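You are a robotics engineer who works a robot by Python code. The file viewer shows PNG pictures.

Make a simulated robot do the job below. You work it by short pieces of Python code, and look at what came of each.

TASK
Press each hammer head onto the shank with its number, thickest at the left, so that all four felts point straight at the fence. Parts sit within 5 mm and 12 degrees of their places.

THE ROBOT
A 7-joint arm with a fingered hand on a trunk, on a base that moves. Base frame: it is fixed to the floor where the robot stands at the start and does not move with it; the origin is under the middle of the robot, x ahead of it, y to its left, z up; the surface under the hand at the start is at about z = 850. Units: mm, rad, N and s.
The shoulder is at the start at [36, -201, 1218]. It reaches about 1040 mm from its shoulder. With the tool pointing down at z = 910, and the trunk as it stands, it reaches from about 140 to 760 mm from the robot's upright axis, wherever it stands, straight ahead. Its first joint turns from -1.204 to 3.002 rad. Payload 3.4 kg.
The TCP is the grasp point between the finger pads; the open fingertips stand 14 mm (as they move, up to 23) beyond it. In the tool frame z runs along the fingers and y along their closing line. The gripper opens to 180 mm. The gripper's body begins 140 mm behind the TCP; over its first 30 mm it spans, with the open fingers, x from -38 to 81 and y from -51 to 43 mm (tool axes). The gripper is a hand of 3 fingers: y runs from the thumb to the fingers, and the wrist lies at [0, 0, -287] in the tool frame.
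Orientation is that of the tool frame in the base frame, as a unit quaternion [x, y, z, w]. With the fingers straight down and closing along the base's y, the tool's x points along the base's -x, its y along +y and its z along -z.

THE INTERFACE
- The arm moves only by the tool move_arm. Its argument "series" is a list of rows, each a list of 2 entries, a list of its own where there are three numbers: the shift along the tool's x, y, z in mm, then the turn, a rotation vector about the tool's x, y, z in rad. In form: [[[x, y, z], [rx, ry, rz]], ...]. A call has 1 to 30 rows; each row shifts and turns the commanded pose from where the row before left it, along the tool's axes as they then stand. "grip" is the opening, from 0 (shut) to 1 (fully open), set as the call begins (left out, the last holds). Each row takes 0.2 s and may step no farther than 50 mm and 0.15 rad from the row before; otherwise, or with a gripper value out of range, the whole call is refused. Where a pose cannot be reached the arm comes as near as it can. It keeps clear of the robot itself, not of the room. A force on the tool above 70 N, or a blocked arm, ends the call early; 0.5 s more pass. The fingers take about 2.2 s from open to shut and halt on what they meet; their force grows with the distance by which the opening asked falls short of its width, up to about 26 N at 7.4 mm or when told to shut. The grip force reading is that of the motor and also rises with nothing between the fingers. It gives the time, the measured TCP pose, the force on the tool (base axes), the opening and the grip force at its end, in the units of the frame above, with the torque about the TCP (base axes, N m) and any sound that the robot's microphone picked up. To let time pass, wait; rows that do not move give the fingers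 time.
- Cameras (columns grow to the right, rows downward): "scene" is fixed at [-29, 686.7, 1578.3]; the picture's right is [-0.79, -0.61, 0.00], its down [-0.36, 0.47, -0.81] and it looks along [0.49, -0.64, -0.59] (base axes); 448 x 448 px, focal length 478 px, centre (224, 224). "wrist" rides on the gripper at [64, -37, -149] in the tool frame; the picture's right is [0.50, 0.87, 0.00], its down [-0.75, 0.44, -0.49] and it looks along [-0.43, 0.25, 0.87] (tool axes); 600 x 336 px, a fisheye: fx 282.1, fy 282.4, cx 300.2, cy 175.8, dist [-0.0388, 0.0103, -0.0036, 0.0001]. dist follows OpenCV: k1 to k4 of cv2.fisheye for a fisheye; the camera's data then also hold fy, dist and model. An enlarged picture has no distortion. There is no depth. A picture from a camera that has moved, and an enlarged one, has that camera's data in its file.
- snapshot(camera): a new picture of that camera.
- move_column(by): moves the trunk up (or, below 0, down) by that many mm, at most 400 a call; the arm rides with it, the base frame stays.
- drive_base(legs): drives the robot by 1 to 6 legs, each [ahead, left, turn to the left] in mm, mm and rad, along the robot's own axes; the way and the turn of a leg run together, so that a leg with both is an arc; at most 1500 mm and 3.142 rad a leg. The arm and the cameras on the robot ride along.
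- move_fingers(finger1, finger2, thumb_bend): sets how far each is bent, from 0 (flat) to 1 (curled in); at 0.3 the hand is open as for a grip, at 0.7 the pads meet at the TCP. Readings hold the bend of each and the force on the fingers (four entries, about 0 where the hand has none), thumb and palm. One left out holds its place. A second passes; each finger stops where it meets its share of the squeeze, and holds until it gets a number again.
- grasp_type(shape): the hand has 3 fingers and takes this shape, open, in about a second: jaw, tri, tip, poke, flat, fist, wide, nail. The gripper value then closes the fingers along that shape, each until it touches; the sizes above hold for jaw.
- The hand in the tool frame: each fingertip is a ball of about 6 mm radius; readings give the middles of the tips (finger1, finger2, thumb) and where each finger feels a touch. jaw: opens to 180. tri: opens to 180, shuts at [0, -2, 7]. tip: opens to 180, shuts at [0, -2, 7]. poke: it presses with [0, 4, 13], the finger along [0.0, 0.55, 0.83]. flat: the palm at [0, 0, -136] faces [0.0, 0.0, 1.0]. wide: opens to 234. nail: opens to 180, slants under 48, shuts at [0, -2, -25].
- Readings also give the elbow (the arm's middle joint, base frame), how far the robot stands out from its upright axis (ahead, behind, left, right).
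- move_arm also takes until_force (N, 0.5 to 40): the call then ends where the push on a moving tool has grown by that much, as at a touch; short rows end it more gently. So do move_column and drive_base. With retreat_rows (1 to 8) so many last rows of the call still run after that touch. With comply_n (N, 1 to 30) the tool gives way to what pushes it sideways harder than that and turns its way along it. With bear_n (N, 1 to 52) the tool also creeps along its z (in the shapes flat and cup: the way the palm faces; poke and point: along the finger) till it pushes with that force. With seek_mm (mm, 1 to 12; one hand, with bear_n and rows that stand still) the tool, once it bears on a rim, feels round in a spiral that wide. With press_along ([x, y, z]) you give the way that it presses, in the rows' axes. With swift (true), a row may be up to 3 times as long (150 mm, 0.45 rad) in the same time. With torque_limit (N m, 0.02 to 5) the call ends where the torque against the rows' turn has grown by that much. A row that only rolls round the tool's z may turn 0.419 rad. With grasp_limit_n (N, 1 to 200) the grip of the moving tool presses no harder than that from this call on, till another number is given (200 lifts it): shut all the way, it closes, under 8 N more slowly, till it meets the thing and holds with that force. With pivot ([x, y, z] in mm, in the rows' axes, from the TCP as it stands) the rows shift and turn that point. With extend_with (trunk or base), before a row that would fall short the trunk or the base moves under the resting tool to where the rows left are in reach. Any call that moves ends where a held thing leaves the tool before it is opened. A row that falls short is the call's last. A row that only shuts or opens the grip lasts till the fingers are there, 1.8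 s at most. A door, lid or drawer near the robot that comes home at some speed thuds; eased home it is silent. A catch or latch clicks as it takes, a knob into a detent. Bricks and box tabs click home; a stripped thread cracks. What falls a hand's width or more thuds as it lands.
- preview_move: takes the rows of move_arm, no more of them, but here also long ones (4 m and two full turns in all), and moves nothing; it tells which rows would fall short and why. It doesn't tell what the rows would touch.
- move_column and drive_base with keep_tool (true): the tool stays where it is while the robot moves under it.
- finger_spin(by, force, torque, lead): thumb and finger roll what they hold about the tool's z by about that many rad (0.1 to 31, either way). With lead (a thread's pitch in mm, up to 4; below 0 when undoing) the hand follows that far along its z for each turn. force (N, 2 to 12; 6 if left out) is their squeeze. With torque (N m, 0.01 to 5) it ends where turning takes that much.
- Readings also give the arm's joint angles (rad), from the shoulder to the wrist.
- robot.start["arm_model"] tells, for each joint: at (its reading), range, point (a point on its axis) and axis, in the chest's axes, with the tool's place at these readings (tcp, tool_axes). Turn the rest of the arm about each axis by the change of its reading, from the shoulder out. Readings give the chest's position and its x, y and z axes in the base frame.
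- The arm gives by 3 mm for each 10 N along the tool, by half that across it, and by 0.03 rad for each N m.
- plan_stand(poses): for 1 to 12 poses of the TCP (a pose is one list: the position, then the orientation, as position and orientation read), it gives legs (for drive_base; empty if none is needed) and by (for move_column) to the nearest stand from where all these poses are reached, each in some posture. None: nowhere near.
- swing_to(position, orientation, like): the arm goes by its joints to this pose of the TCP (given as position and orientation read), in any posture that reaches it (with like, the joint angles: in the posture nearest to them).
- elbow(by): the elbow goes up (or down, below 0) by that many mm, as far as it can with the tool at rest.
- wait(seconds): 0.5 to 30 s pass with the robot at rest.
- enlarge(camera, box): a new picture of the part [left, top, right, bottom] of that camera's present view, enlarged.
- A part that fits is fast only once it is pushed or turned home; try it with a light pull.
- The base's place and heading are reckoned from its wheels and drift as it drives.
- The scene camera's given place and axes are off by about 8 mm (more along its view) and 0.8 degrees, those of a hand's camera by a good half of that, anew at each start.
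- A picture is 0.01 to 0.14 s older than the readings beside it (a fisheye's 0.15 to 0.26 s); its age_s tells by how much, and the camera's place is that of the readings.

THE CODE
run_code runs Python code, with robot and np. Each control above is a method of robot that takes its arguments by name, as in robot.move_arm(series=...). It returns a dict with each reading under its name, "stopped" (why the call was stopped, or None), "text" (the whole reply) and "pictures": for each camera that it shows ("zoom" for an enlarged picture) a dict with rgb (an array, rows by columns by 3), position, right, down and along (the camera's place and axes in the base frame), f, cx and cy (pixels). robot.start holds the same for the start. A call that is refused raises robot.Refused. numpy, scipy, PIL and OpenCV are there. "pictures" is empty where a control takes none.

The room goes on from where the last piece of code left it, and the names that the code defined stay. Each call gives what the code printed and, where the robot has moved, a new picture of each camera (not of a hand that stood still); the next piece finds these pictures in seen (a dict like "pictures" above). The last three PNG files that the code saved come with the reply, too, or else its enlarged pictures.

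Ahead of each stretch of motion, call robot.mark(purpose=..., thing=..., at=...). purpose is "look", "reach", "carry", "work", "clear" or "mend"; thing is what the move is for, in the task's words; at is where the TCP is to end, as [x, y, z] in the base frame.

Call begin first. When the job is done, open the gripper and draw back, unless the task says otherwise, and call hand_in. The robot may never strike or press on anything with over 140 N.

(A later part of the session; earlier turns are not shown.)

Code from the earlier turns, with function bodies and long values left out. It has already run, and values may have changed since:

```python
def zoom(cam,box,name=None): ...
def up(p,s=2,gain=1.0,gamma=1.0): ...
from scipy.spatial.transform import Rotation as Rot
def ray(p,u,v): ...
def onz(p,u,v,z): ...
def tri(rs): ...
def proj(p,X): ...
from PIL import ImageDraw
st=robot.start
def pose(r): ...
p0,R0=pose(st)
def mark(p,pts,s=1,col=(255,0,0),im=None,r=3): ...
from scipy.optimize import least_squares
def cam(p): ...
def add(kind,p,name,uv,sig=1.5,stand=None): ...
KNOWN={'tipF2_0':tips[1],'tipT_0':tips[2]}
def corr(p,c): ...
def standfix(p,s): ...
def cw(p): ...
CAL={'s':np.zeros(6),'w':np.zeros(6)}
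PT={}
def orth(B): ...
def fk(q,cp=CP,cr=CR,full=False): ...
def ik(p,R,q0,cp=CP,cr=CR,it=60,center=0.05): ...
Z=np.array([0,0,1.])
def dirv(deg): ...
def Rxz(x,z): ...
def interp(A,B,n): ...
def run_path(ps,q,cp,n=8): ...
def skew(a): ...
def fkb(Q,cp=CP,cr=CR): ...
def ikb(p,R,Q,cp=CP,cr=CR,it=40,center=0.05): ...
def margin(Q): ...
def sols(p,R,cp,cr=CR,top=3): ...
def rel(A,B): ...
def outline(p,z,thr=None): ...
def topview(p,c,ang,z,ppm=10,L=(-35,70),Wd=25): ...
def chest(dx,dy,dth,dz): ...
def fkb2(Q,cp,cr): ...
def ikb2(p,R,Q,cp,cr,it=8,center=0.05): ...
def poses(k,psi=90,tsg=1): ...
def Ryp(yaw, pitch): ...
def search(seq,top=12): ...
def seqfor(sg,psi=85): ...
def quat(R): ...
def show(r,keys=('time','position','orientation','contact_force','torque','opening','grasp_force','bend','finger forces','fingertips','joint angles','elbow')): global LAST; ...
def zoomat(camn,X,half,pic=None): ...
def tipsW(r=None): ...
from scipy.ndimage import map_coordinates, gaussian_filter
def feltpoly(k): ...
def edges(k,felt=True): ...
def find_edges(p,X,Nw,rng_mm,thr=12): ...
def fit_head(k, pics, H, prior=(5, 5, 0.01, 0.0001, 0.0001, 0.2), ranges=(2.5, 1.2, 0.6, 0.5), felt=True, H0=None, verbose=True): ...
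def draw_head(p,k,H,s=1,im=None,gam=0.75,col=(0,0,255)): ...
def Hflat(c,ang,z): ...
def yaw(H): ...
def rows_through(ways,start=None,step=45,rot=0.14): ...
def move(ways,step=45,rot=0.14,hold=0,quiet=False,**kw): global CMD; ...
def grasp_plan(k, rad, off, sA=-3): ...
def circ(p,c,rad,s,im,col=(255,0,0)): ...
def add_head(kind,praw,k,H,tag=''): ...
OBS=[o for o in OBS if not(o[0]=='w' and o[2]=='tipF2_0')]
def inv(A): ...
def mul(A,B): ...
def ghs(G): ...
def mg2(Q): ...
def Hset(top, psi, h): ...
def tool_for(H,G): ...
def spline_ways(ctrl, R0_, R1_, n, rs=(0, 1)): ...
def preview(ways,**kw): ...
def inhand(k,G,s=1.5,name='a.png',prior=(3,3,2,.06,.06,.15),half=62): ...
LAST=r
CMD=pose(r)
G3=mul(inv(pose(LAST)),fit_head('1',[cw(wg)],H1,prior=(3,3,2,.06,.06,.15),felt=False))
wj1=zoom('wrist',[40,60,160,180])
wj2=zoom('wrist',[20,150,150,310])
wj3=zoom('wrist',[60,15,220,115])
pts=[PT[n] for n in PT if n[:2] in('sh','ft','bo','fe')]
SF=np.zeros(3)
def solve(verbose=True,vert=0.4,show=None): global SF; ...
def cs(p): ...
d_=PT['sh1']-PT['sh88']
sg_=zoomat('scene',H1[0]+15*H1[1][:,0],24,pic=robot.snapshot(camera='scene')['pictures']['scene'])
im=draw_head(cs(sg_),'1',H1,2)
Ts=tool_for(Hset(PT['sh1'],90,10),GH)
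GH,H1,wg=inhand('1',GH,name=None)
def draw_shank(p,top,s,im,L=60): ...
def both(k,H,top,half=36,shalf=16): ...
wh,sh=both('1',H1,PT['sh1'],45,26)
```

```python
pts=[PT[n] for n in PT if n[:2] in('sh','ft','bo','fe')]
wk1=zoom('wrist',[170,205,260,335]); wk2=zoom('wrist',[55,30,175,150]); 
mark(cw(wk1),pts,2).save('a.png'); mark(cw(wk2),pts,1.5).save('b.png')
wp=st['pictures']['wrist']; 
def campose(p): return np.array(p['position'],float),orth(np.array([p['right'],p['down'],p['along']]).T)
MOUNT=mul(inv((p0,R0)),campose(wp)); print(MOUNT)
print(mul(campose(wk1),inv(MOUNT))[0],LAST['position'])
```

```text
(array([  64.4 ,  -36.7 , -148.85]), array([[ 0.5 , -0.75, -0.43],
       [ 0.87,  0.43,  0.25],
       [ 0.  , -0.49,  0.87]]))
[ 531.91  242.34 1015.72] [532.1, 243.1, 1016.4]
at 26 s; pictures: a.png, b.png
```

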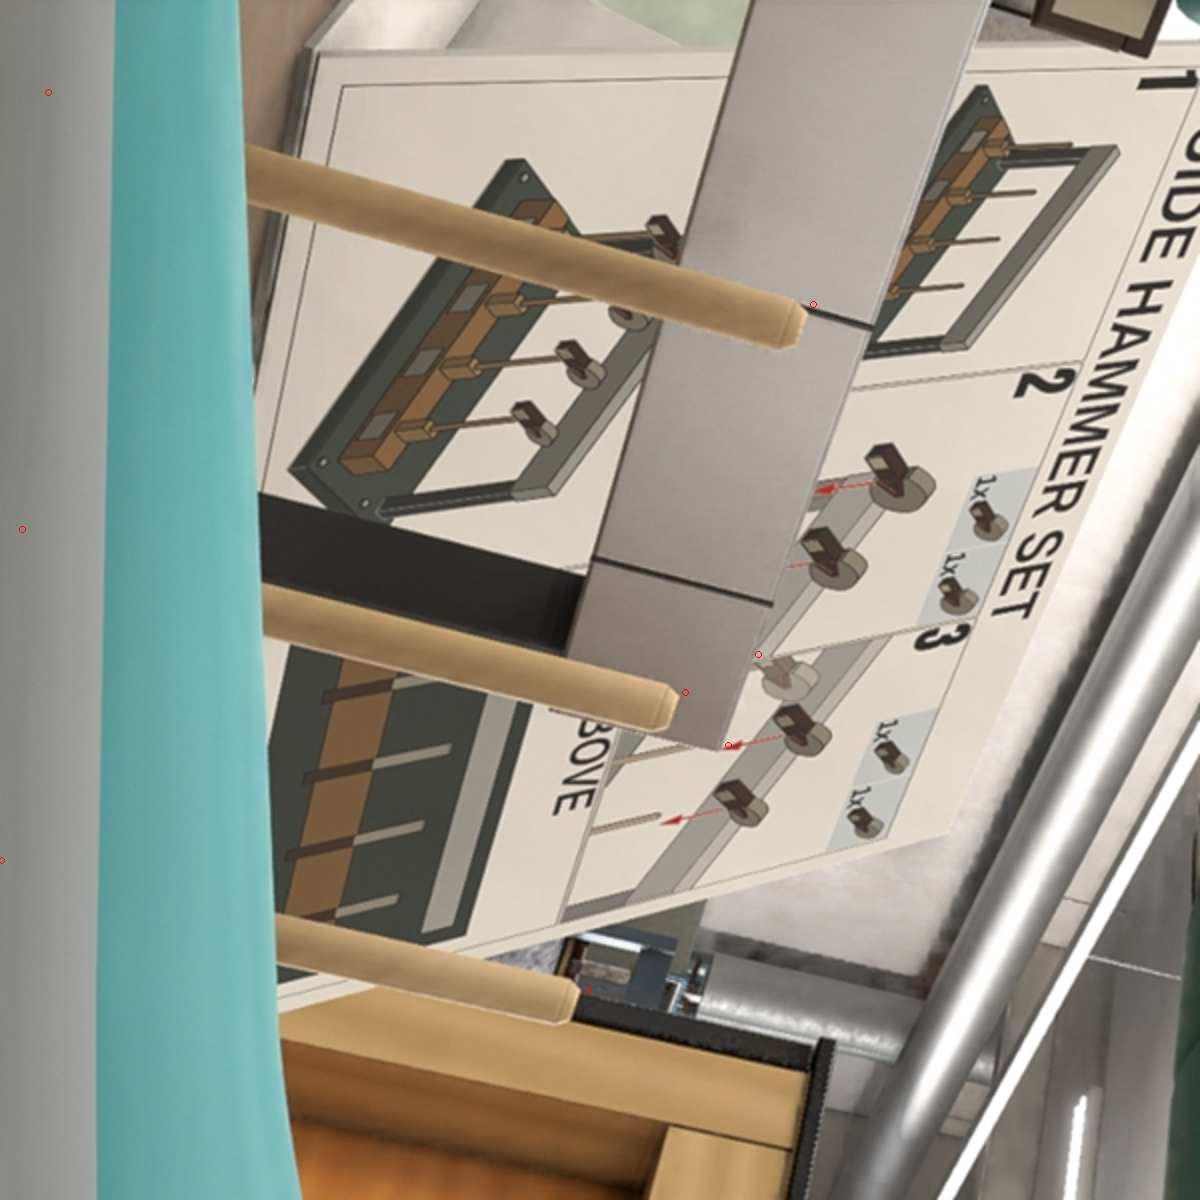

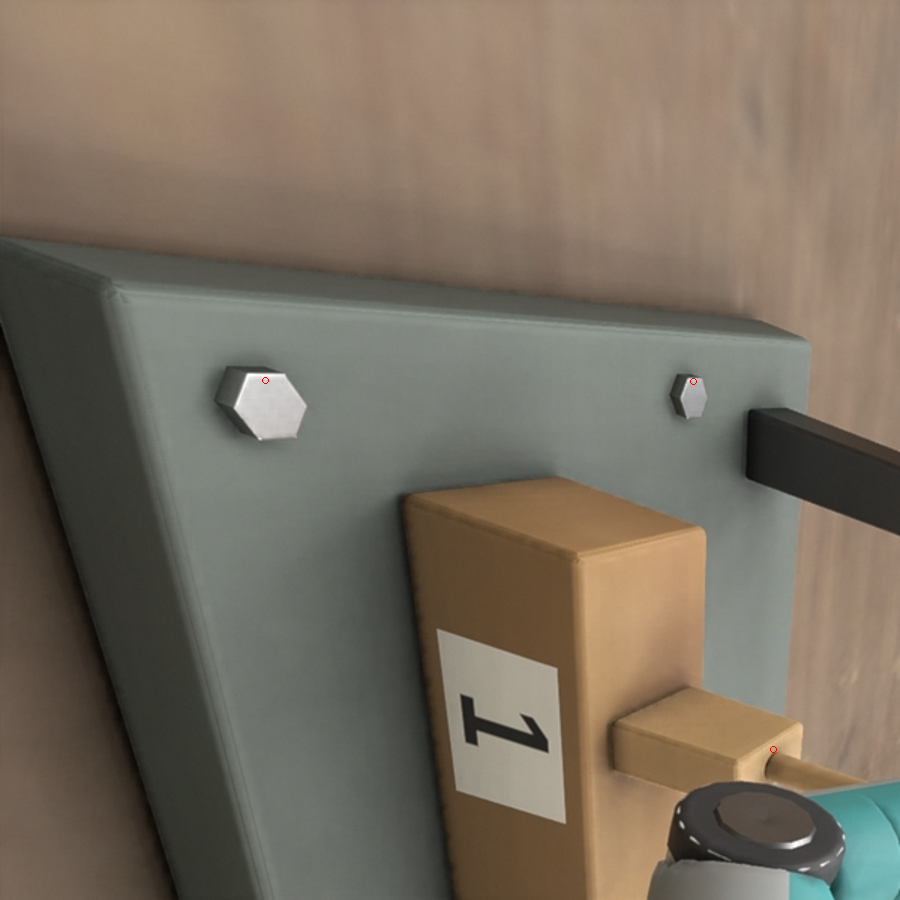

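```python
add('w',wh,'sh1',np.array([396,476])/1.5,1.5)
for n,uv in {'sh30':(803,328),'sh59':(677,709),'sh88':(576,1003),'fenceTNR':(722,751)}.items(): add('w',wk1,n,np.array(uv)/2,1.0)
for n,uv in {'boltNL':(271,405),'boltFL':(693,396),'ft1':(776,770)}.items(): add('w',wk2,n,np.array(uv)/1.5,1.2)
VW={}
def vkey(p): return tuple(np.round(p['position'],1))
def vfix(p,v):
    q=dict(p); dR=Rot.from_rotvec(v[3:]).as_matrix(); q['position']=p['position']+v[:3]
    for k in('right','down','along'): q[k]=dR@p[k]
    return q
def solve(verbose=True,vert=0.2,show=None):
    global SF
    names=sorted({o[2] for o in OBS}-set(KNOWN)); keys=sorted({vkey(o[1]) for o in OBS if o[0]=='w'})
    x0=np.concatenate([CAL['s'],CAL['w'],SF]+[PT[n] for n in names]+[VW.get(k,np.zeros(6)) for k in keys]); nb=15+3*len(names)
    cams={}
    for o in OBS: cams.setdefault((o[0],o[5] if o[0]=='w' else 0,vkey(o[1]),o[1]['f'],o[1]['cx'],o[1]['cy']),[]).append(o)
    def res(x,det=False):
        C={'s':x[:6],'w':x[6:12]}; sf=x[12:15]; P={n:x[15+3*i:18+3*i] for i,n in enumerate(names)}; V={k:x[nb+6*i:nb+6*i+6] for i,k in enumerate(keys)}
        Rz=Rot.from_rotvec([0,0,sf[2]]).as_matrix(); c0=np.array([450,100,0.])
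        for n,X in KNOWN.items(): P[n]=Rz@(X-c0)+c0+np.array([sf[0],sf[1],0])
        r=[x[:3]/np.array([5,5,9]),x[3:6]/0.009,x[6:9]/3,x[9:12]/0.005,sf/[10,10,.02]]+[v/np.array([1,1,1,.003,.003,.003]) for v in V.values()]
        D=[]
        for key,os_ in cams.items():
            p=corr(os_[0][1],C[key[0]])
            if key[0]=='w' and not os_[0][2].startswith('tip'): p=vfix(p,V[key[2]])
            if key[1]==0: p=standfix(p,sf)
            E=proj(p,np.array([P[o[2]] for o in os_]))-np.array([o[3] for o in os_])
            r.append((E/np.array([o[4]*(3 if o[0]=='s' and o[2].startswith('tip') else 1) for o in os_])[:,None]).ravel()); D+=[(key[0],o[2],e_,o[4]) for o,e_ in zip(os_,E)]
        for grp,sg in [(['sh1','sh30','sh59','sh88'],.1),(['ft1','ft30','ft59','ft88'],.1),(['boltNL','boltNR','boltFL','boltFR'],.1),(['fenceTNL','fenceTNR','fenceTFL','fenceTFR'],.4)]:
            z=np.array([P[n][2] for n in grp]); r.append((z-z.mean())/sg)
        r.append(np.array([P[n][2]-860 for n in names if 'lab' in n or 'red' in n])/.4)
        for k in('1','30','59','88'): r.append((P['sh'+k]-P['ft'+k])[:2]/vert)
        S=np.array([P['sh'+k] for k in('1','30','59','88')]); r.append(np.diff(S,2,axis=0).ravel()/.1); r.append([(np.linalg.norm(S[0]-S[3])-210)/.3])
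        if det: return C,P,D,sf,V
        return np.concatenate(r)
    so=least_squares(res,x0,x_scale=np.r_[[1,1,1,.002,.002,.002]*2,1,1,.002,np.ones(3*len(names)),[1,1,1,.002,.002,.002]*len(keys)])
    C,P,D,SF,V=res(so.x,True); CAL.update(C); PT.update({n:P[n] for n in names}); VW.update(V)
    if verbose:
        print('cost',so.cost,'SF',SF[:2],np.degrees(SF[2]))
        for k in C: print(k,C[k][:3],np.degrees(C[k][3:]))
        for k in V: print('view',np.array(k),V[k][:3],np.degrees(V[k][3:]))
        for i,n in enumerate(names):
            if show is None or any(s in n for s in show): print(n,P[n])
        print([(k,n,e_.round(1)) for k,n,e_,sg in D if np.abs(e_).max()>1.8*sg])
solve(show=['sh'])
def cwv(p): return vfix(cw(p),VW.get(vkey(p),np.zeros(6)))
# edge finder that takes either polarity on the felt's outline
def find_edges(p,X,Nw,rng_mm,thr=4,free=None):
    rgb=gaussian_filter(p['rgb'].astype(float),(0.8,0.8,0)); g=rgb[...,1]
    uv=proj(p,X); t=proj(p,X+np.cross(Nw[1],Nw[0])*0.1)-uv; t/=np.linalg.norm(t,axis=1)[:,None]
    n=np.c_[-t[:,1],t[:,0]]; dn=(proj(p,X+Nw[0]*0.1)-uv)*10; sg=np.sign((dn*n).sum(1)); n*=sg[:,None]; sc=np.abs((dn*n).sum(1))
    out=[]
    for i in range(len(X)):
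        R=max(3,rng_mm*sc[i]); s=np.arange(-R,R+.01,.25); pts=uv[i]+s[:,None]*n[i]-0.5
        if pts.min()<1 or pts[:,0].max()>g.shape[1]-2 or pts[:,1].max()>g.shape[0]-2: continue
        v=map_coordinates(g,[pts[:,1],pts[:,0]],order=1); d=np.gradient(v,.25)
        if free is not None and free[i]: d=np.abs(d)
        j=d.argmax()
        if d[j]<thr or j<4 or j>len(s)-5: continue
        a_,b_=pts[max(0,j-12)],pts[min(len(s)-1,j+12)]
        ca,cb=rgb[int(a_[1]),int(a_[0])],rgb[int(b_[1]),int(b_[0])]
        if ca[1]>ca[0]+12 or cb[1]>cb[0]+12: continue
        if free is not None and free[i]==0 and RED[i] and not ca[0]>ca[1]*1.25: continue
        w=np.clip(d[max(0,j-8):j+9]-d[j]*.5,0,None); s0=(w*s[max(0,j-8):j+9]).sum()/w.sum()
        out.append((i,uv[i]+s0*n[i],n[i],sc[i]))
    return out
def fit_head(k,pics,H,prior=(5,5,.01,1e-4,1e-4,.2),ranges=(2.5,1.2,.6,.5),felt=True,H0=None,verbose=True):
    global RED,LASTM
    P,N=edges(k,felt); nin=len(edges(k,False)[0]); fr=np.arange(len(P))>=nin; RED=(~fr)&(P[:,0]>10)
    H0=H0 or H; x=np.r_[H0[1].T@(H[0]-H0[0]),Rot.from_matrix(H0[1].T@H[1]).as_rotvec()]
    def Hx(x): return H0[0]+H0[1]@x[:3],H0[1]@Rot.from_rotvec(x[3:]).as_matrix()
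    for rg in ranges:
        o,R=Hx(x); M=[find_edges(p,P@R.T+o,(N@R.T,R[:,2]),rg,free=fr) for p in pics]
        def res(x):
            o,R=Hx(x); r=[]
            for p,m in zip(pics,M):
                if not m: continue
                i=[a[0] for a in m]; uv=proj(p,P[i]@R.T+o); e=((uv-np.array([a[1] for a in m]))*np.array([a[2] for a in m])).sum(1)/np.array([a[3] for a in m])/(0.15*max(1,rg/.6))/np.where(fr[i],2,1)
                r.append(np.sign(e)*np.sqrt(np.log1p(e**2))*0.5)
            return np.concatenate(r+[x/np.array(prior)])
        so=least_squares(res,x,x_scale=[1,1,1,.02,.02,.02]); x=so.x
    LASTM=M
    if verbose: print('fit',k,'n',[len(m) for m in M],'rms',round(float(np.sqrt(np.mean(so.fun[:-6]**2))*.3),3),'dx',x[:3],np.degrees(x[3:]),'sd',np.sqrt(np.diag(np.linalg.inv(so.jac.T@so.jac)))*[1,1,1,57,57,57])
    return Hx(x)
Hc=mul(campose(cwv(wg)),mul(inv(campose(cw(wg))),H1))
Ha=fit_head('1',[cwv(wg)],Hc,prior=(3,3,2,.06,.06,.15)); print(Ha[0]+6*Ha[1][:,1]-PT['sh1'],Ha[1][:,1],yaw(Ha))
Hb=fit_head('1',[cwv(wg),cs(sh)],Ha,prior=(3,3,2,.06,.06,.15)); print(Hb[0]+6*Hb[1][:,1]-PT['sh1'],Hb[1][:,1],yaw(Hb))
draw_shank(cwv(wh),PT['sh1'],1.5,draw_head(cwv(wh),'1',Hb,1.5,gam=.6)).save('a.png'); draw_shank(cs(sh),PT['sh1'],2,draw_head(cs(sh),'1',Hb,2,gam=.6)).save('b.png')
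```

```text
cost 29.31591987122359 SF [-2.77 -1.6 ] 0.17415387436212515
s [ 5.78 -3.5   2.41] [ 0.62 -0.15 -0.53]
w [ 1.48 -1.28 -2.34] [-0.14 -0.26  0.14]
view [ 322.3 -258.4 1383.7] [-0.25  0.06  0.38] [-0.03 -0.07 -0.12]
view [ 373.5  297.2 1070.4] [ 0.19 -1.45 -0.29] [ 0.    0.09 -0.01]
view [378.9 303.1 992.4] [-0.16  1.47 -0.62] [-0.03  0.03  0.01]
view [ 634.8 -159.  1259.1] [ 0.21 -0.31 -0.41] [-0.03 -0.08 -0.02]
view [ 660.1 -157.4 1084. ] [-0.11  0.38  0.87] [-0.02  0.01 -0.01]
view [ 660.8 -154.7 1014.2] [ 0.12 -0.12 -0.24] [ 0.02 -0.01 -0.01]
sh1 [540.26 218.69 991.72]
sh30 [544.7  148.86 991.72]
sh59 [549.12  79.   991.71]
sh88 [553.5    9.12 991.7 ]
[('s', 'fenceTNR', array([-1.4, -1.9]))]
fit 1 n [155] rms 0.072 dx [-0.31 -0.08 -0.27] [2.47 0.43 0.16] sd [0.38 0.17 0.63 1.41 0.67 0.15]
[ 1.32  2.88 11.03] [-0.04 -0.   -1.  ] 92.66382886058462
fit 1 n [154, 53] rms 0.078 dx [-0.04 -0.15 -0.04] [-1.71 -0.06  0.01] sd [0.09 0.08 0.11 0.64 0.2  0.11]
[ 1.55  2.85 11.18] [-0.01 -0.   -1.  ] 92.71995818495382
at 26 s; pictures: a.png, b.png
```

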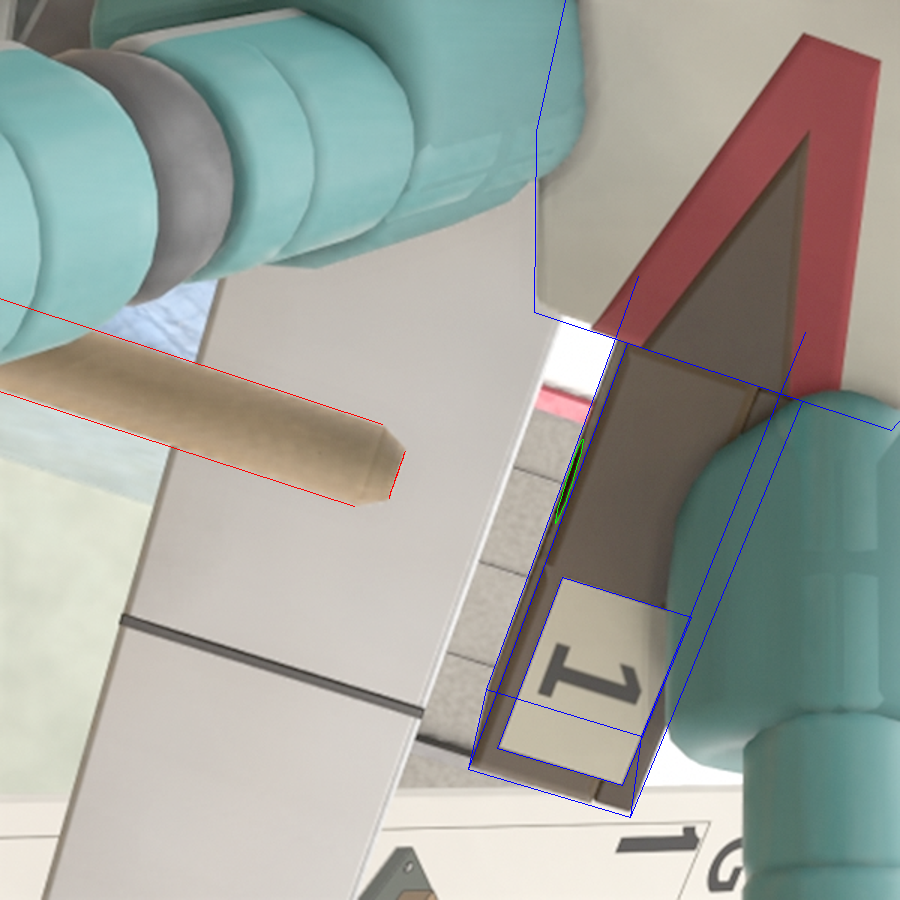

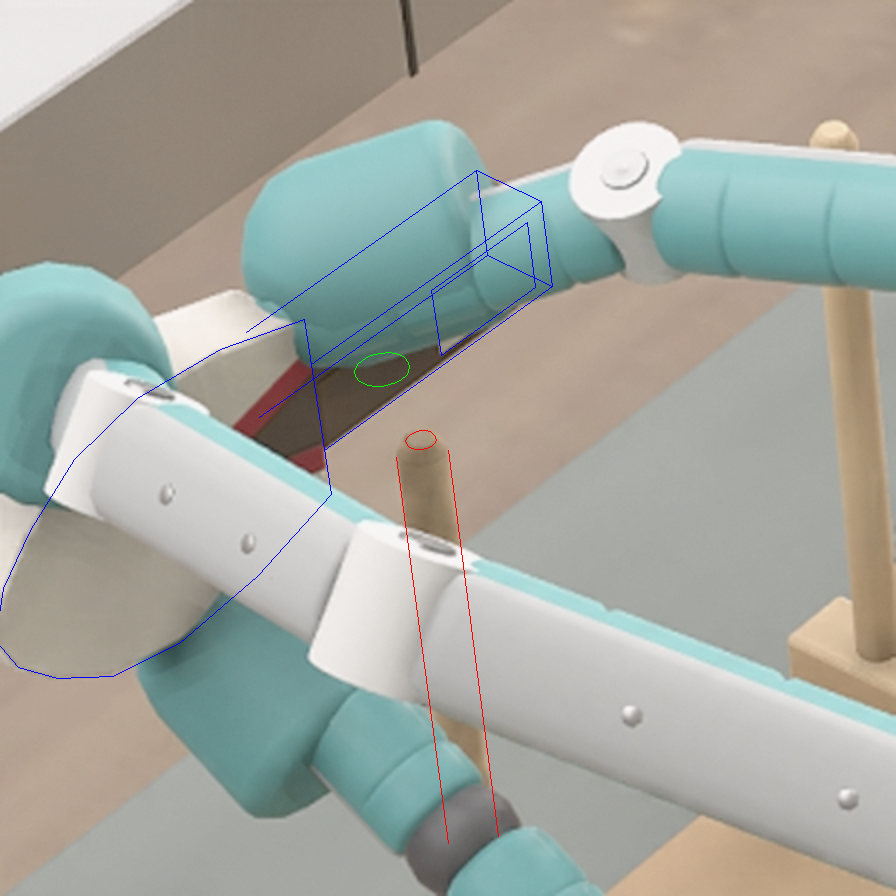

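```python
JY=3.6; RS=2.8
def shank_samples(p,top,zs,cap=True):
    v=top-p['position']; v[2]=0; v/=np.linalg.norm(v); a=np.cross(Z,v); X=[];N=[];T=[]
    for z in zs:
        for sg in(1,-1): X.append(top+a*sg*RS-Z*z);N.append(-a*sg);T.append(Z)
    if cap:
        e=-v if p['position'][2]<top[2] else v
        for t in(-.9,-.45,0,.45,.9): X.append(top+a*t+e*np.sqrt(1.65**2-t*t));N.append(-Z);T.append(a)
    return np.array(X),np.array(N),np.array(T)
def shank_edges(p,X,N,T,rg):
    rgb=gaussian_filter(p['rgb'].astype(float),(0.8,0.8,0)); uv=proj(p,X); t=proj(p,X+T*.1)-uv; t/=np.linalg.norm(t,axis=1)[:,None]
    n=np.c_[-t[:,1],t[:,0]]; dn=((proj(p,X+N*.1)-uv)*10*n).sum(1); n*=np.sign(dn)[:,None]; sc=np.abs(dn); out=[]
    for i in range(len(X)):
        R=max(3,rg*sc[i]); s=np.arange(-R-sc[i],R+sc[i],.25); pts=uv[i]+s[:,None]*n[i]-.5
        if pts.min()<1 or pts[:,0].max()>rgb.shape[1]-2 or pts[:,1].max()>rgb.shape[0]-2: continue
        c=np.array([map_coordinates(rgb[...,j],[pts[:,1],pts[:,0]],order=1) for j in range(3)]).T
        tan=(c[:,0]-c[:,2])/(c.sum(1)+30)*300; d=np.gradient(tan,.25); m=int(sc[i]*4); d[:m]=0; d[-m:]=0; j=d.argmax()
        if d[j]<2.5 or j<=m+1 or j>=len(s)-m-2: continue
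        ci=c[min(len(s)-1,j+int(m*.7))]; co=c[max(0,j-int(m*.7))]
        if not(ci[0]>ci[1]*1.06 and ci[1]>ci[2]*1.12) or co[1]>co[0]+12: continue
        dl=np.linalg.norm(np.gradient(c,.25,axis=0),axis=1); lo=max(0,j-6); j=lo+dl[lo:j+7].argmax()
        w=np.clip(dl[max(0,j-8):j+9]-dl[j]*.5,0,None); s0=(w*s[max(0,j-8):j+9]).sum()/w.sum()
        out.append((i,uv[i]+s0*n[i],n[i],sc[i]))
    return out
def fit_view(pics,ks,v0=None,ranges=(3,1.5,.7,.5),zmin={},prior=(2,2,2,.003,.003,.003)):
    v0=np.zeros(6) if v0 is None else v0; v=v0.copy()
    for rg in ranges:
        M=[]
        for p in pics:
            q=vfix(cw(p),v)
            for k in ks:
                X,N,T=shank_samples(q,PT['sh'+k],np.arange(zmin.get(k,3),60,1.5),cap=k not in zmin)
                if ((X-q['position'])@q['along']).min()<10: continue
                m=shank_edges(q,X,N,T,rg)
                if m: M.append((cw(p),k,X[[a[0] for a in m]],np.array([a[1] for a in m]),np.array([a[2] for a in m]),np.array([a[3] for a in m]),T[[a[0] for a in m]]))
        def res(v):
            r=[]
            for p,k,X,uv,n,sc,T in M:
                e=((proj(vfix(p,v),X)-uv)*n).sum(1)/sc/(.15*max(1,rg/.6)); r.append(np.sign(e)*np.sqrt(np.log1p(e**2))*.5)
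            return np.concatenate(r+[(v-v0)/np.array(prior)])
        so=least_squares(res,v,x_scale=[1,1,1,.003,.003,.003]); v=so.x
    print('view',v[:3],np.degrees(v[3:]),[(m[1],len(m[2]),int((m[6][:,2]==0).sum())) for m in M],'rms',round(float(np.sqrt(np.mean(so.fun[:-6]**2))*.3),3),'sd',np.sqrt(np.diag(np.linalg.inv(so.jac.T@so.jac)))[:3])
    VW[vkey(pics[0])]=v; return v
vb=VW[vkey(wh)].copy(); print(vb); fit_view([wh,wk1],['1','30','59','88']); VW[vkey(wh)]=vb
CH=mul(inv(campose(cwv(wg))),Hb)   # head in the wrist camera
def measure(k,ks,v0=None,zmin={},prior=(2,2,2,.04,.04,.1),ranges=(2.5,1.2,.6,.5),save=True):
    global CH
    pic=robot.snapshot(camera='wrist')['pictures']['wrist']; seen['wrist']=pic
    top=PT['sh'+k]; H=mul(campose(cw(pic)),CH)
    def zat(c,X,h,pic):
        q=cw(pic) if c=='wrist' else cs(pic); u,v=proj(q,X); Wd,Ht=(448,448) if c=='scene' else (600,336)
        u=int(round(np.clip(u,h,Wd-h))); v=int(round(np.clip(v,h,Ht-h))); return zoom(c,[u-h,v-h,u+h,v+h])
    wH=zat('wrist',H[0]+18*H[1][:,0],62,pic); wS=zat('wrist',top+Z*2,45,pic)
    pics=[wS]+[zat('wrist',PT['sh'+j]-Z*15,36,pic) for j in ks if j!=k]
    sS=zat('scene',H[0]+12*H[1][:,0],26,st['pictures']['scene'])
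    fit_view(pics,ks,v0,zmin=zmin)
    H=mul(campose(cwv(wH)),CH)
    Ha=fit_head(k,[cwv(wH)],H,prior=prior,ranges=ranges); Hb=fit_head(k,[cwv(wH),cs(sS)],Ha,prior=prior,H0=H,ranges=ranges)
    for h in(Ha,Hb): print('mouth-top',h[0]+6*h[1][:,1]-top,'axis',h[1][:,1].round(3),'yaw',round(yaw(h)-JY,1))
    CH=mul(inv(campose(cwv(wH))),Hb)
    if save:
        draw_shank(cwv(wS),top,1.5,draw_head(cwv(wS),k,Hb,1.5,gam=.6)).save('a.png'); draw_shank(cs(sS),top,2,draw_head(cs(sS),k,Hb,2,gam=.6)).save('b.png')
    return Hb
def shift(d,n=1,hold=3,**kw):
    global CMD
    d=np.array(d,float); row=[list(map(float,CMD[1].T@d/n)),[0,0,0]]
    r=robot.move_arm(series=[row]*n+[[[0,0,0],[0,0,0]]]*hold,**kw); show(r,('time','position','contact_force','torque','opening','grasp_force','finger forces','fingertips'))
    CMD=(CMD[0]+d,CMD[1]) if not r['stopped'] else (np.array(r['position']),CMD[1]); return r
shift([-1.5,-2.85,-8.0],2)
Hb=measure('1',['1','30','59','88'],vb)
```

```text
[-0.16  1.47 -0.62 -0.    0.    0.  ]
view [-0.59  1.17 -0.63] [-0.03 -0.    0.14] [('1', 22, 5), ('30', 77, 5), ('59', 69, 5), ('88', 53, 5)] rms 0.097 sd [0.55 0.13 0.39]
stopped: None | time: 27.4 ; position: [530.1, 239.8, 1006.6] ; contact_force: [-0.2, 0.1, 0.3] ; torque: [0.01, -0.01, -0.03] ; opening: 34.5 ; grasp_force: 22.1 ; finger forces: [17.2, 18.9, 0.0, 0.0, 27.7, 0.0] ; fingertips: [[19.2, 9.8, 6.0], [-12.1, 5.3, 5.6], [-0.3, -26.0, 6.6]]
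  extra {'mean force': [-0.03, 0.0, 0.01], 'touch': [[19.3, 6.5, 5.2], [-10.5, 3.0, 6.2], [1.1, -23.3, 7.0]], "joints allow a turn about the tool's z of": [2.269, -5.585]}
view [-0.22  0.34  0.55] [0.02 0.06 0.07] [('1', 25, 5), ('30', 64, 5), ('59', 81, 5), ('88', 66, 5), ('59', 81, 5), ('88', 59, 5)] rms 0.087 sd [0.42 0.11 0.32]
fit 1 n [156] rms 0.073 dx [-0.2   0.24 -0.77] [ 1.52 -0.44 -0.24] sd [0.37 0.16 0.61 1.28 0.62 0.15]
fit 1 n [150, 58] rms 0.082 dx [ 0.04  0.22 -0.4 ] [ 0.67 -0.37 -0.22] sd [0.1  0.09 0.13 0.76 0.18 0.11]
mouth-top [ 0.55 -1.16  2.51] axis [-0.04  0.   -1.  ] yaw 89.6
mouth-top [ 0.26 -0.93  2.54] axis [-0.03  0.   -1.  ] yaw 89.6
at 27 s; pictures: scene, wrist, a.png, b.png
```

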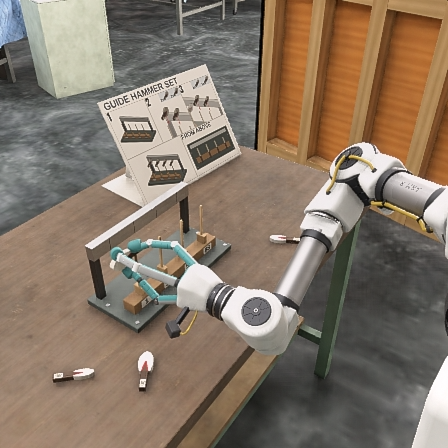

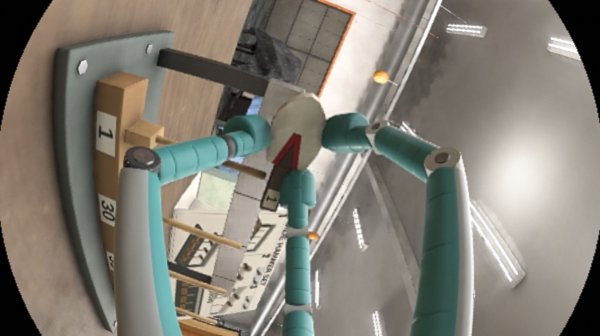

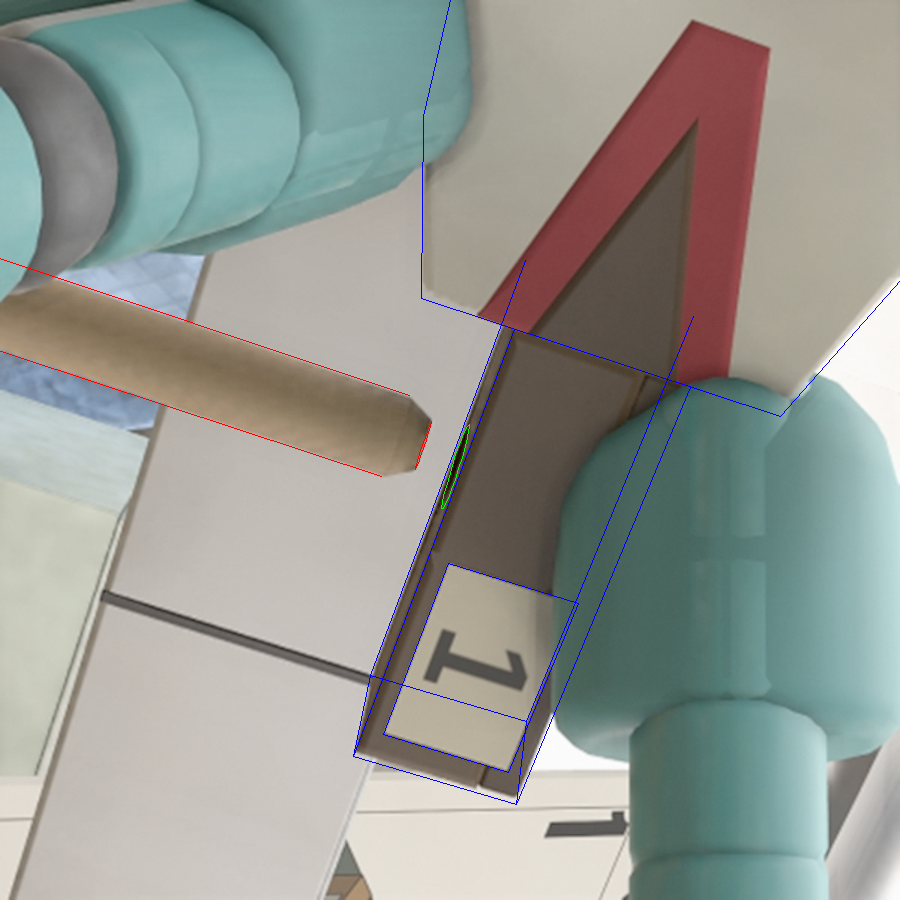

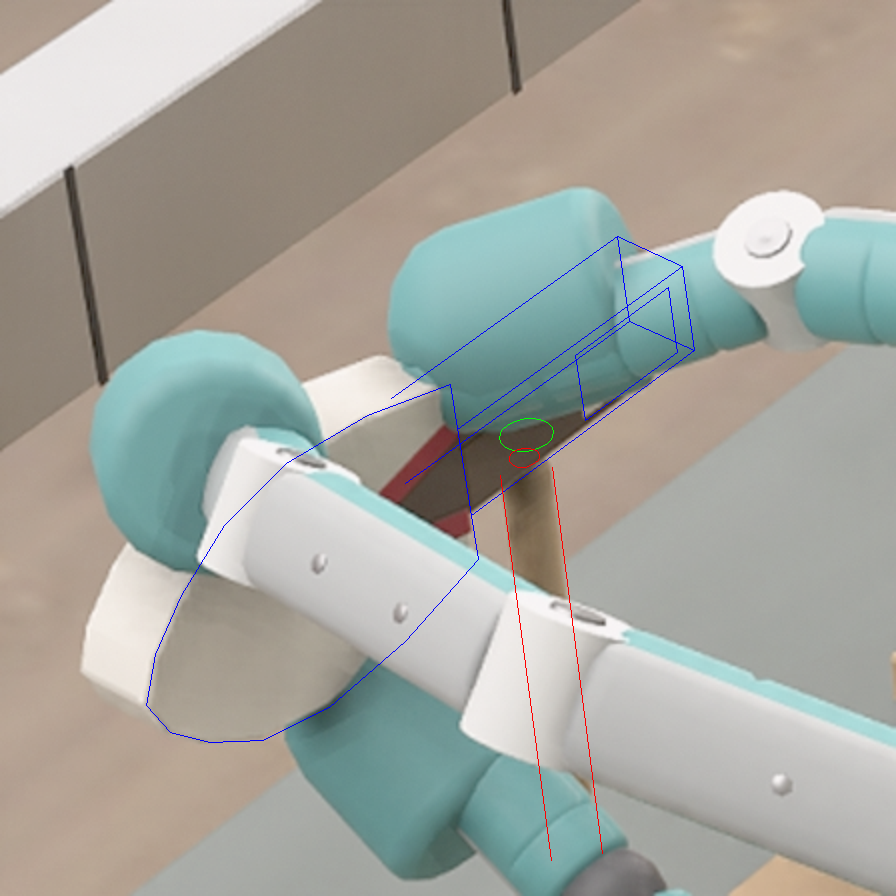

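```python
robot.mark(purpose='work',thing='hammer head 1',at=[530,241,998])
t=lambda d:[list(map(float,CMD[1].T@np.array(d,float))),[0,0,0]]
rows=[t([-0.3,0.8,-1.0])]+[t([0,0,-1])]*8
r=robot.move_arm(series=rows,until_force=5); show(r)
CMD=(np.array(r['position']),CMD[1])
r=robot.wait(seconds=0.5); show(r,('position','contact_force','torque','finger forces'))
Hb=measure('1',['1','30','59','88'],zmin={'1':12})
```

```text
stopped: None | time: 29.4 ; position: [528.1, 240.0, 1001.6] ; orientation: [0.528, 0.476, 0.547, 0.441] ; contact_force: [0.4, -1.4, 4.6] ; torque: [-0.14, -0.05, 0.02] ; opening: 34.6 ; grasp_force: 22.1 ; bend: [0.63, 0.67, 0.61] ; finger forces: [18.5, 20.1, 0.0, 0.1, 26.5, 0.0] ; fingertips: [[19.2, 9.8, 6.0], [-10.3, 6.6, 6.3], [0.0, -25.6, 5.7]] ; joint angles: [1.391, 0.644, -2.129, 2.129, -0.552, -1.611, 2.18] ; elbow: [246.7, -110.9, 1120.3]
  extra {'touch': [[18.6, 6.5, 5.7], [-11.0, 3.2, 8.3], [1.1, -23.2, 6.4]], "joints allow a turn about the tool's z of": [2.269, -5.585]}
stopped: None | position: [528.2, 240.4, 999.8] ; contact_force: [0.5, -2.2, 4.8] ; torque: [-0.11, 0.0, 0.01] ; finger forces: [18.9, 20.8, 0.1, 0.1, 27.6, 0.1]
  extra {'mean force': [0.42, -1.2, 4.84], 'touch': [[18.9, 6.8, 6.1], [-12.0, 3.7, 7.4], [1.0, -21.7, 6.3]]}
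view [-1.63  0.43  1.16] [-0.02  0.06  0.03] [('1', 14, 0), ('30', 62, 5), ('59', 81, 5), ('88', 70, 5), ('59', 81, 5), ('88', 68, 5)] rms 0.091 sd [0.46 0.13 0.47]
fit 1 n [157] rms 0.075 dx [-0.35 -1.69 -0.6 ] [ 1.6  -0.34  1.93] sd [0.37 0.17 0.6  1.25 0.6  0.15]
fit 1 n [148, 55] rms 0.082 dx [-0.05 -1.71 -0.12] [ 0.52 -0.43  1.97] sd [0.09 0.08 0.11 0.64 0.18 0.12]
mouth-top [-0.09 -0.42 -2.68] axis [-0.05 -0.04 -1.  ] yaw 90.0
mouth-top [-0.47 -0.15 -2.65] axis [-0.03 -0.04 -1.  ] yaw 90.1
at 30 s; pictures: scene, wrist, a.png, b.png
```

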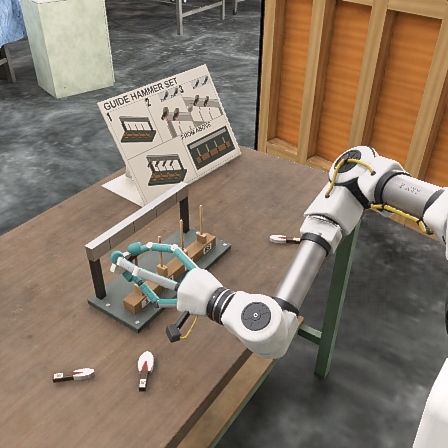

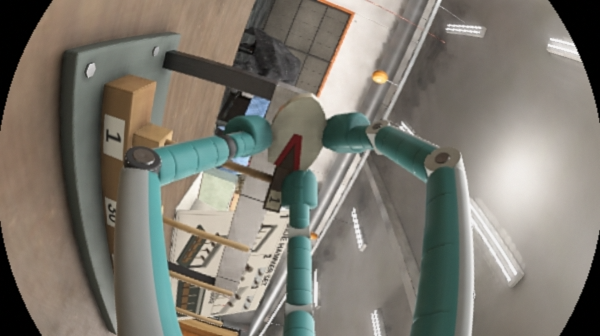

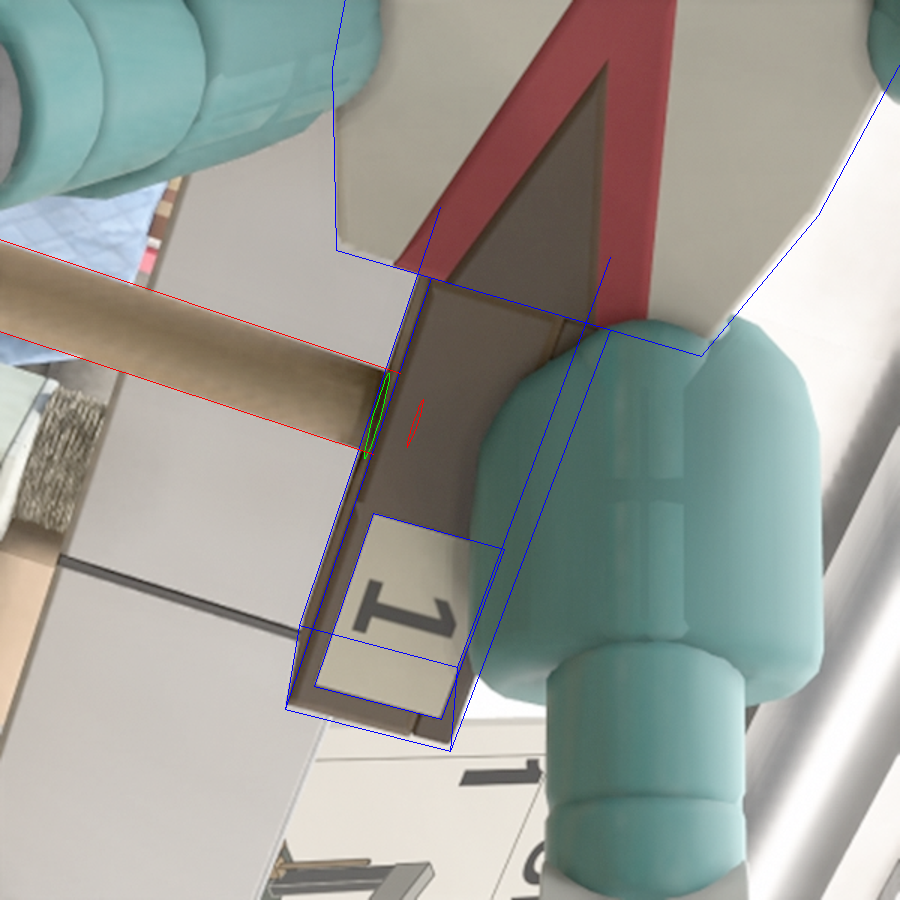

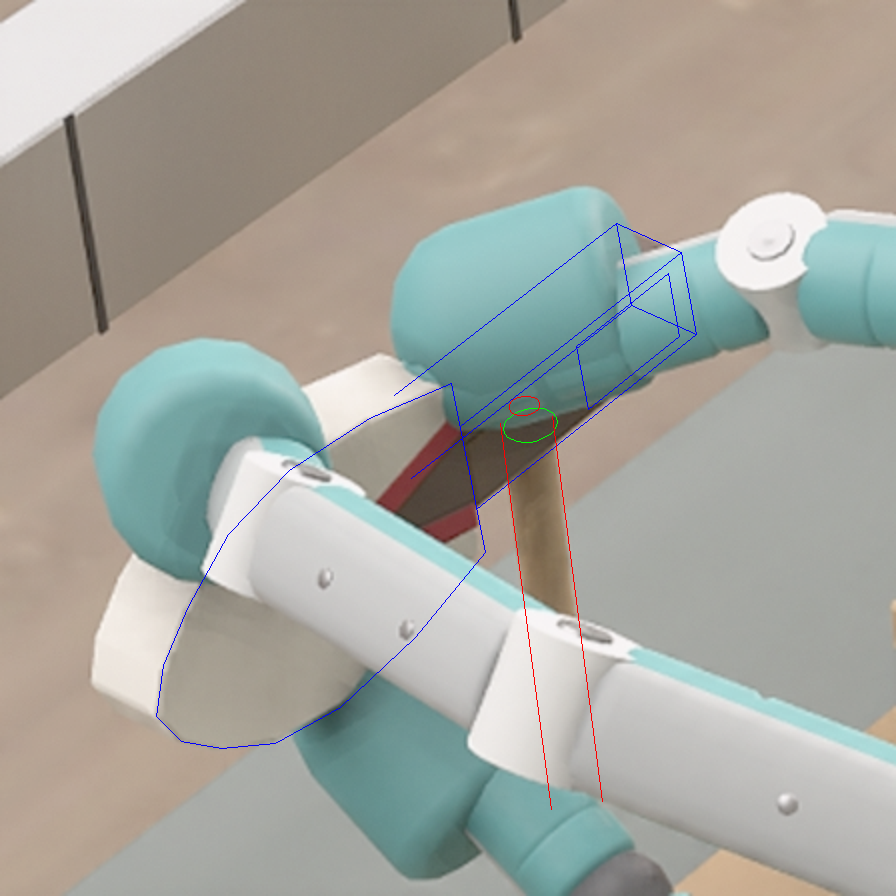

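```python
def toolH(): 
    c=np.array([*CAL['w'][:3]]); return mul(mul(MOUNT,(CAL['w'][:3],Rot.from_rotvec(CAL['w'][3:]).as_matrix())),CH)
def push(d,rv=(0,0,0),n=4,hold=3,piv=None,**kw):
    global CMD
    G=toolH(); piv=G[0]+G[1][:,1]*5 if piv is None else piv
    R=CMD[1]; rows=[]
    for i in range(n):
        rows.append([list(map(float,R.T@np.array(d,float)/n)),list(map(float,R.T@np.array(rv,float)/n))]); R=Rot.from_rotvec(np.array(rv,float)/n).as_matrix()@R
    r=robot.move_arm(series=rows+[[[0,0,0],[0,0,0]]]*hold,pivot=list(map(float,piv)),**kw); show(r,('time','position','contact_force','torque','grasp_force','finger forces','fingertips'))
    CMD=(np.array(r['position']),R if not r['stopped'] else pose(r)[1]); return r
print(ghs(toolH()))
push([0,0.3,-3],[0.05,-0.025,0],n=4,until_force=8)
Hb=measure('1',['1','30','59','88'],zmin={'1':14})
```

```text
origin [-23.27  -0.81   9.48] f [ 0.98 -0.19 -0.  ] l [-0.19 -0.98 -0.02] u [-0.    0.02 -1.  ]
stopped: None | time: 31.5 ; position: [529.5, 240.0, 999.0] ; contact_force: [0.2, -1.6, 6.6] ; torque: [-0.17, -0.06, 0.0] ; grasp_force: 21.7 ; finger forces: [19.3, 20.8, 0.0, 0.0, 26.3, 0.0] ; fingertips: [[21.1, 10.7, 6.1], [-10.8, 7.1, 7.5], [0.0, -25.6, 5.7]]
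  extra {'mean force': [0.59, -2.2, 6.84], 'touch': [[18.8, 7.1, 5.6], [-9.6, 4.6, 8.1], [0.4, -22.0, 6.6]], "joints allow a turn about the tool's z of": [2.269, -5.585]}
view [-1.    0.2  -0.22] [0.01 0.06 0.06] [('1', 15, 0), ('30', 62, 5), ('59', 81, 5), ('88', 70, 5), ('59', 81, 5), ('88', 70, 5)] rms 0.079 sd [0.45 0.12 0.43]
fit 1 n [152] rms 0.073 dx [-0.08 -1.37 -0.24] [1.57 0.23 1.72] sd [0.37 0.17 0.6  1.26 0.61 0.16]
fit 1 n [147, 52] rms 0.079 dx [-0.08 -1.45 -0.22] [0.66 0.44 1.68] sd [0.1  0.09 0.12 0.66 0.17 0.12]
mouth-top [-0.57 -0.03 -3.31] axis [-0.03 -0.02 -1.  ] yaw 89.8
mouth-top [-0.5  -0.03 -3.24] axis [-0.02 -0.02 -1.  ] yaw 89.5
at 32 s; pictures: scene, wrist, a.png, b.png
```

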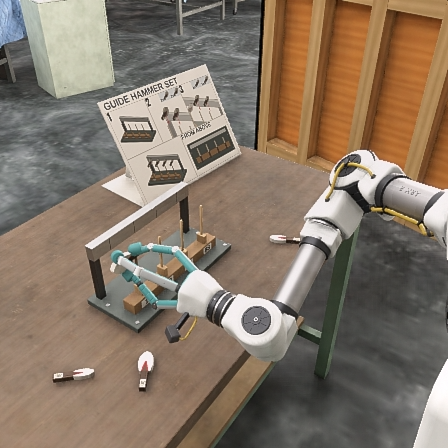

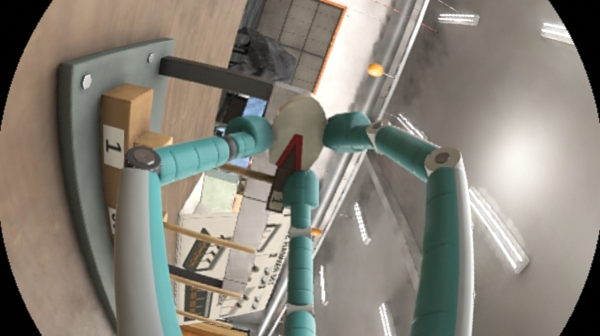

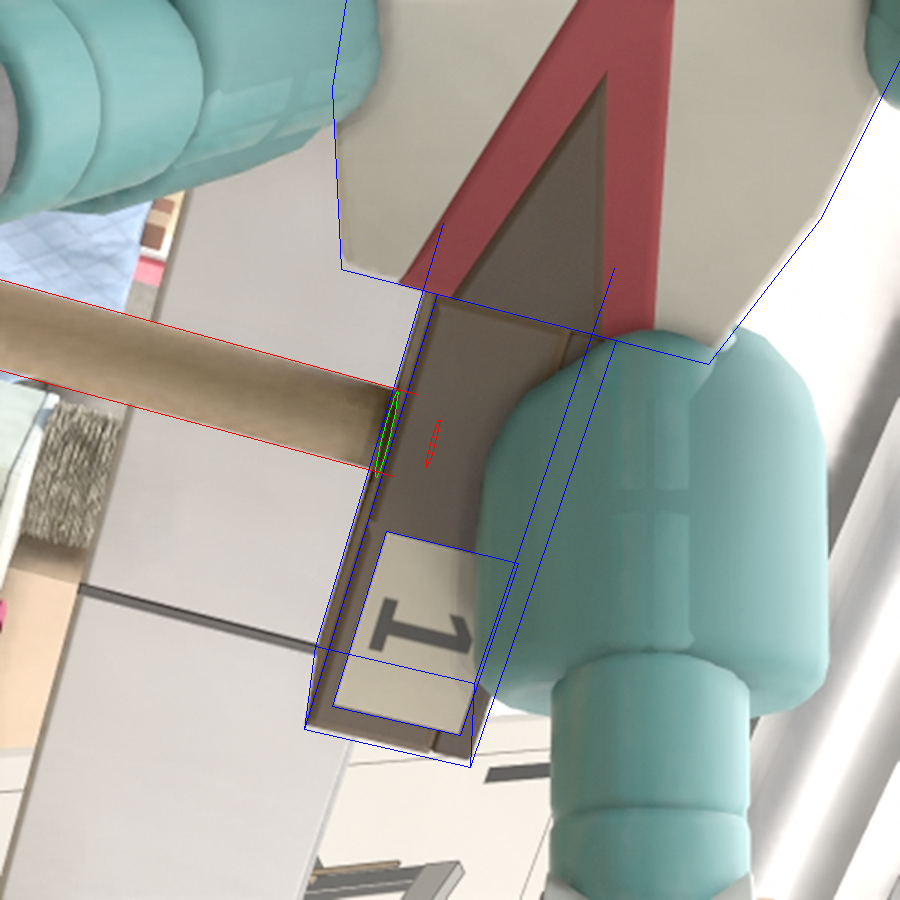

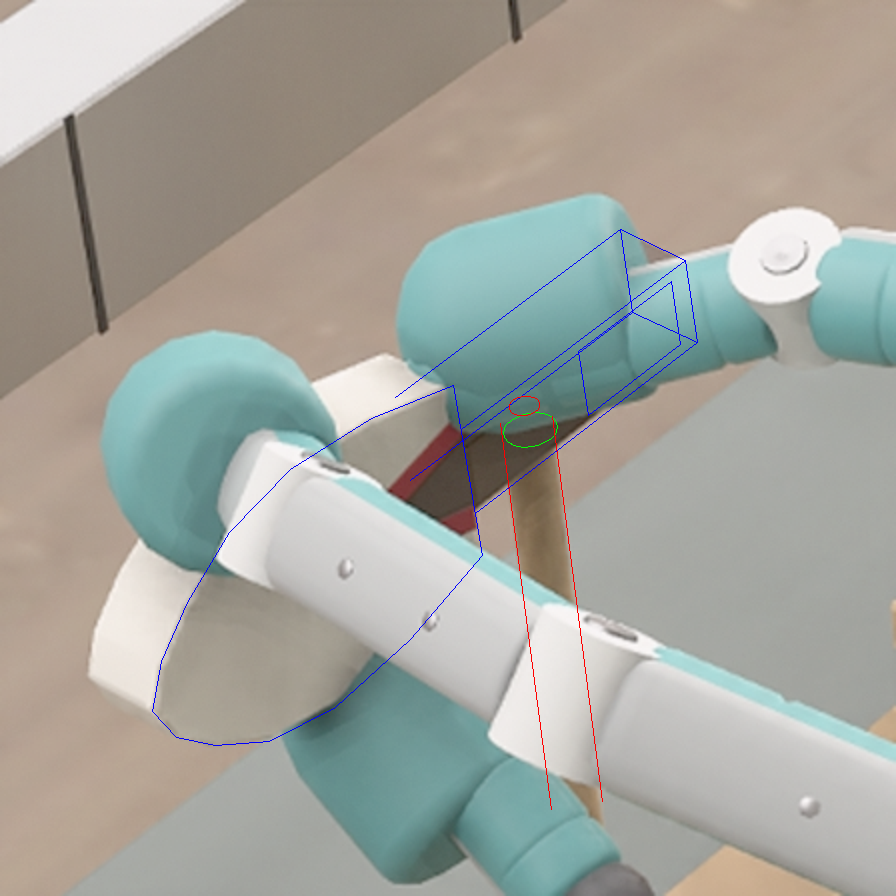

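```python
push([-0.2,-0.6,-5.5],[0.06,-0.01,0],n=5,until_force=7)
Hb=measure('1',['1','30','59','88'],zmin={'1':16})
print(ghs(toolH()))
```

```text
stopped: None | time: 33.8 ; position: [529.9, 238.9, 997.0] ; contact_force: [0.7, -0.1, 10.3] ; torque: [-0.21, -0.13, 0.07] ; grasp_force: 21.6 ; finger forces: [20.8, 21.6, 0.1, 0.0, 25.6, 0.0] ; fingertips: [[20.5, 10.8, 6.4], [-10.3, 8.8, 7.3], [0.0, -24.1, 5.7]]
  extra {'mean force': [1.44, 0.01, 10.52], 'touch': [[19.7, 7.7, 5.4], [-9.6, 6.1, 7.8], [0.8, -20.7, 6.1]], "joints allow a turn about the tool's z of": [2.094, -5.585]}
view [-1.35 -0.19 -0.28] [0.   0.05 0.18] [('1', 14, 0), ('30', 61, 5), ('59', 81, 5), ('88', 76, 5), ('59', 81, 5), ('88', 75, 5)] rms 0.078 sd [0.46 0.13 0.43]
fit 1 n [146] rms 0.074 dx [ 0.28 -2.17 -0.09] [ 1.68 -0.16  2.54] sd [0.38 0.18 0.62 1.27 0.61 0.16]
fit 1 n [145, 57] rms 0.087 dx [ 0.17 -2.32 -0.2 ] [0.   0.03 2.47] sd [0.1  0.1  0.14 0.82 0.15 0.12]
mouth-top [-0.69  0.04 -4.8 ] axis [-0.03 -0.   -1.  ] yaw 90.0
mouth-top [-0.4  -0.05 -4.65] axis [ 0.  0. -1.] yaw 89.7
origin [-22.4    2.84   9.99] f [ 0.97 -0.26  0.  ] l [-0.26 -0.96 -0.03] u [ 0.01  0.03 -1.  ]
at 34 s; pictures: scene, wrist, a.png, b.png
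```

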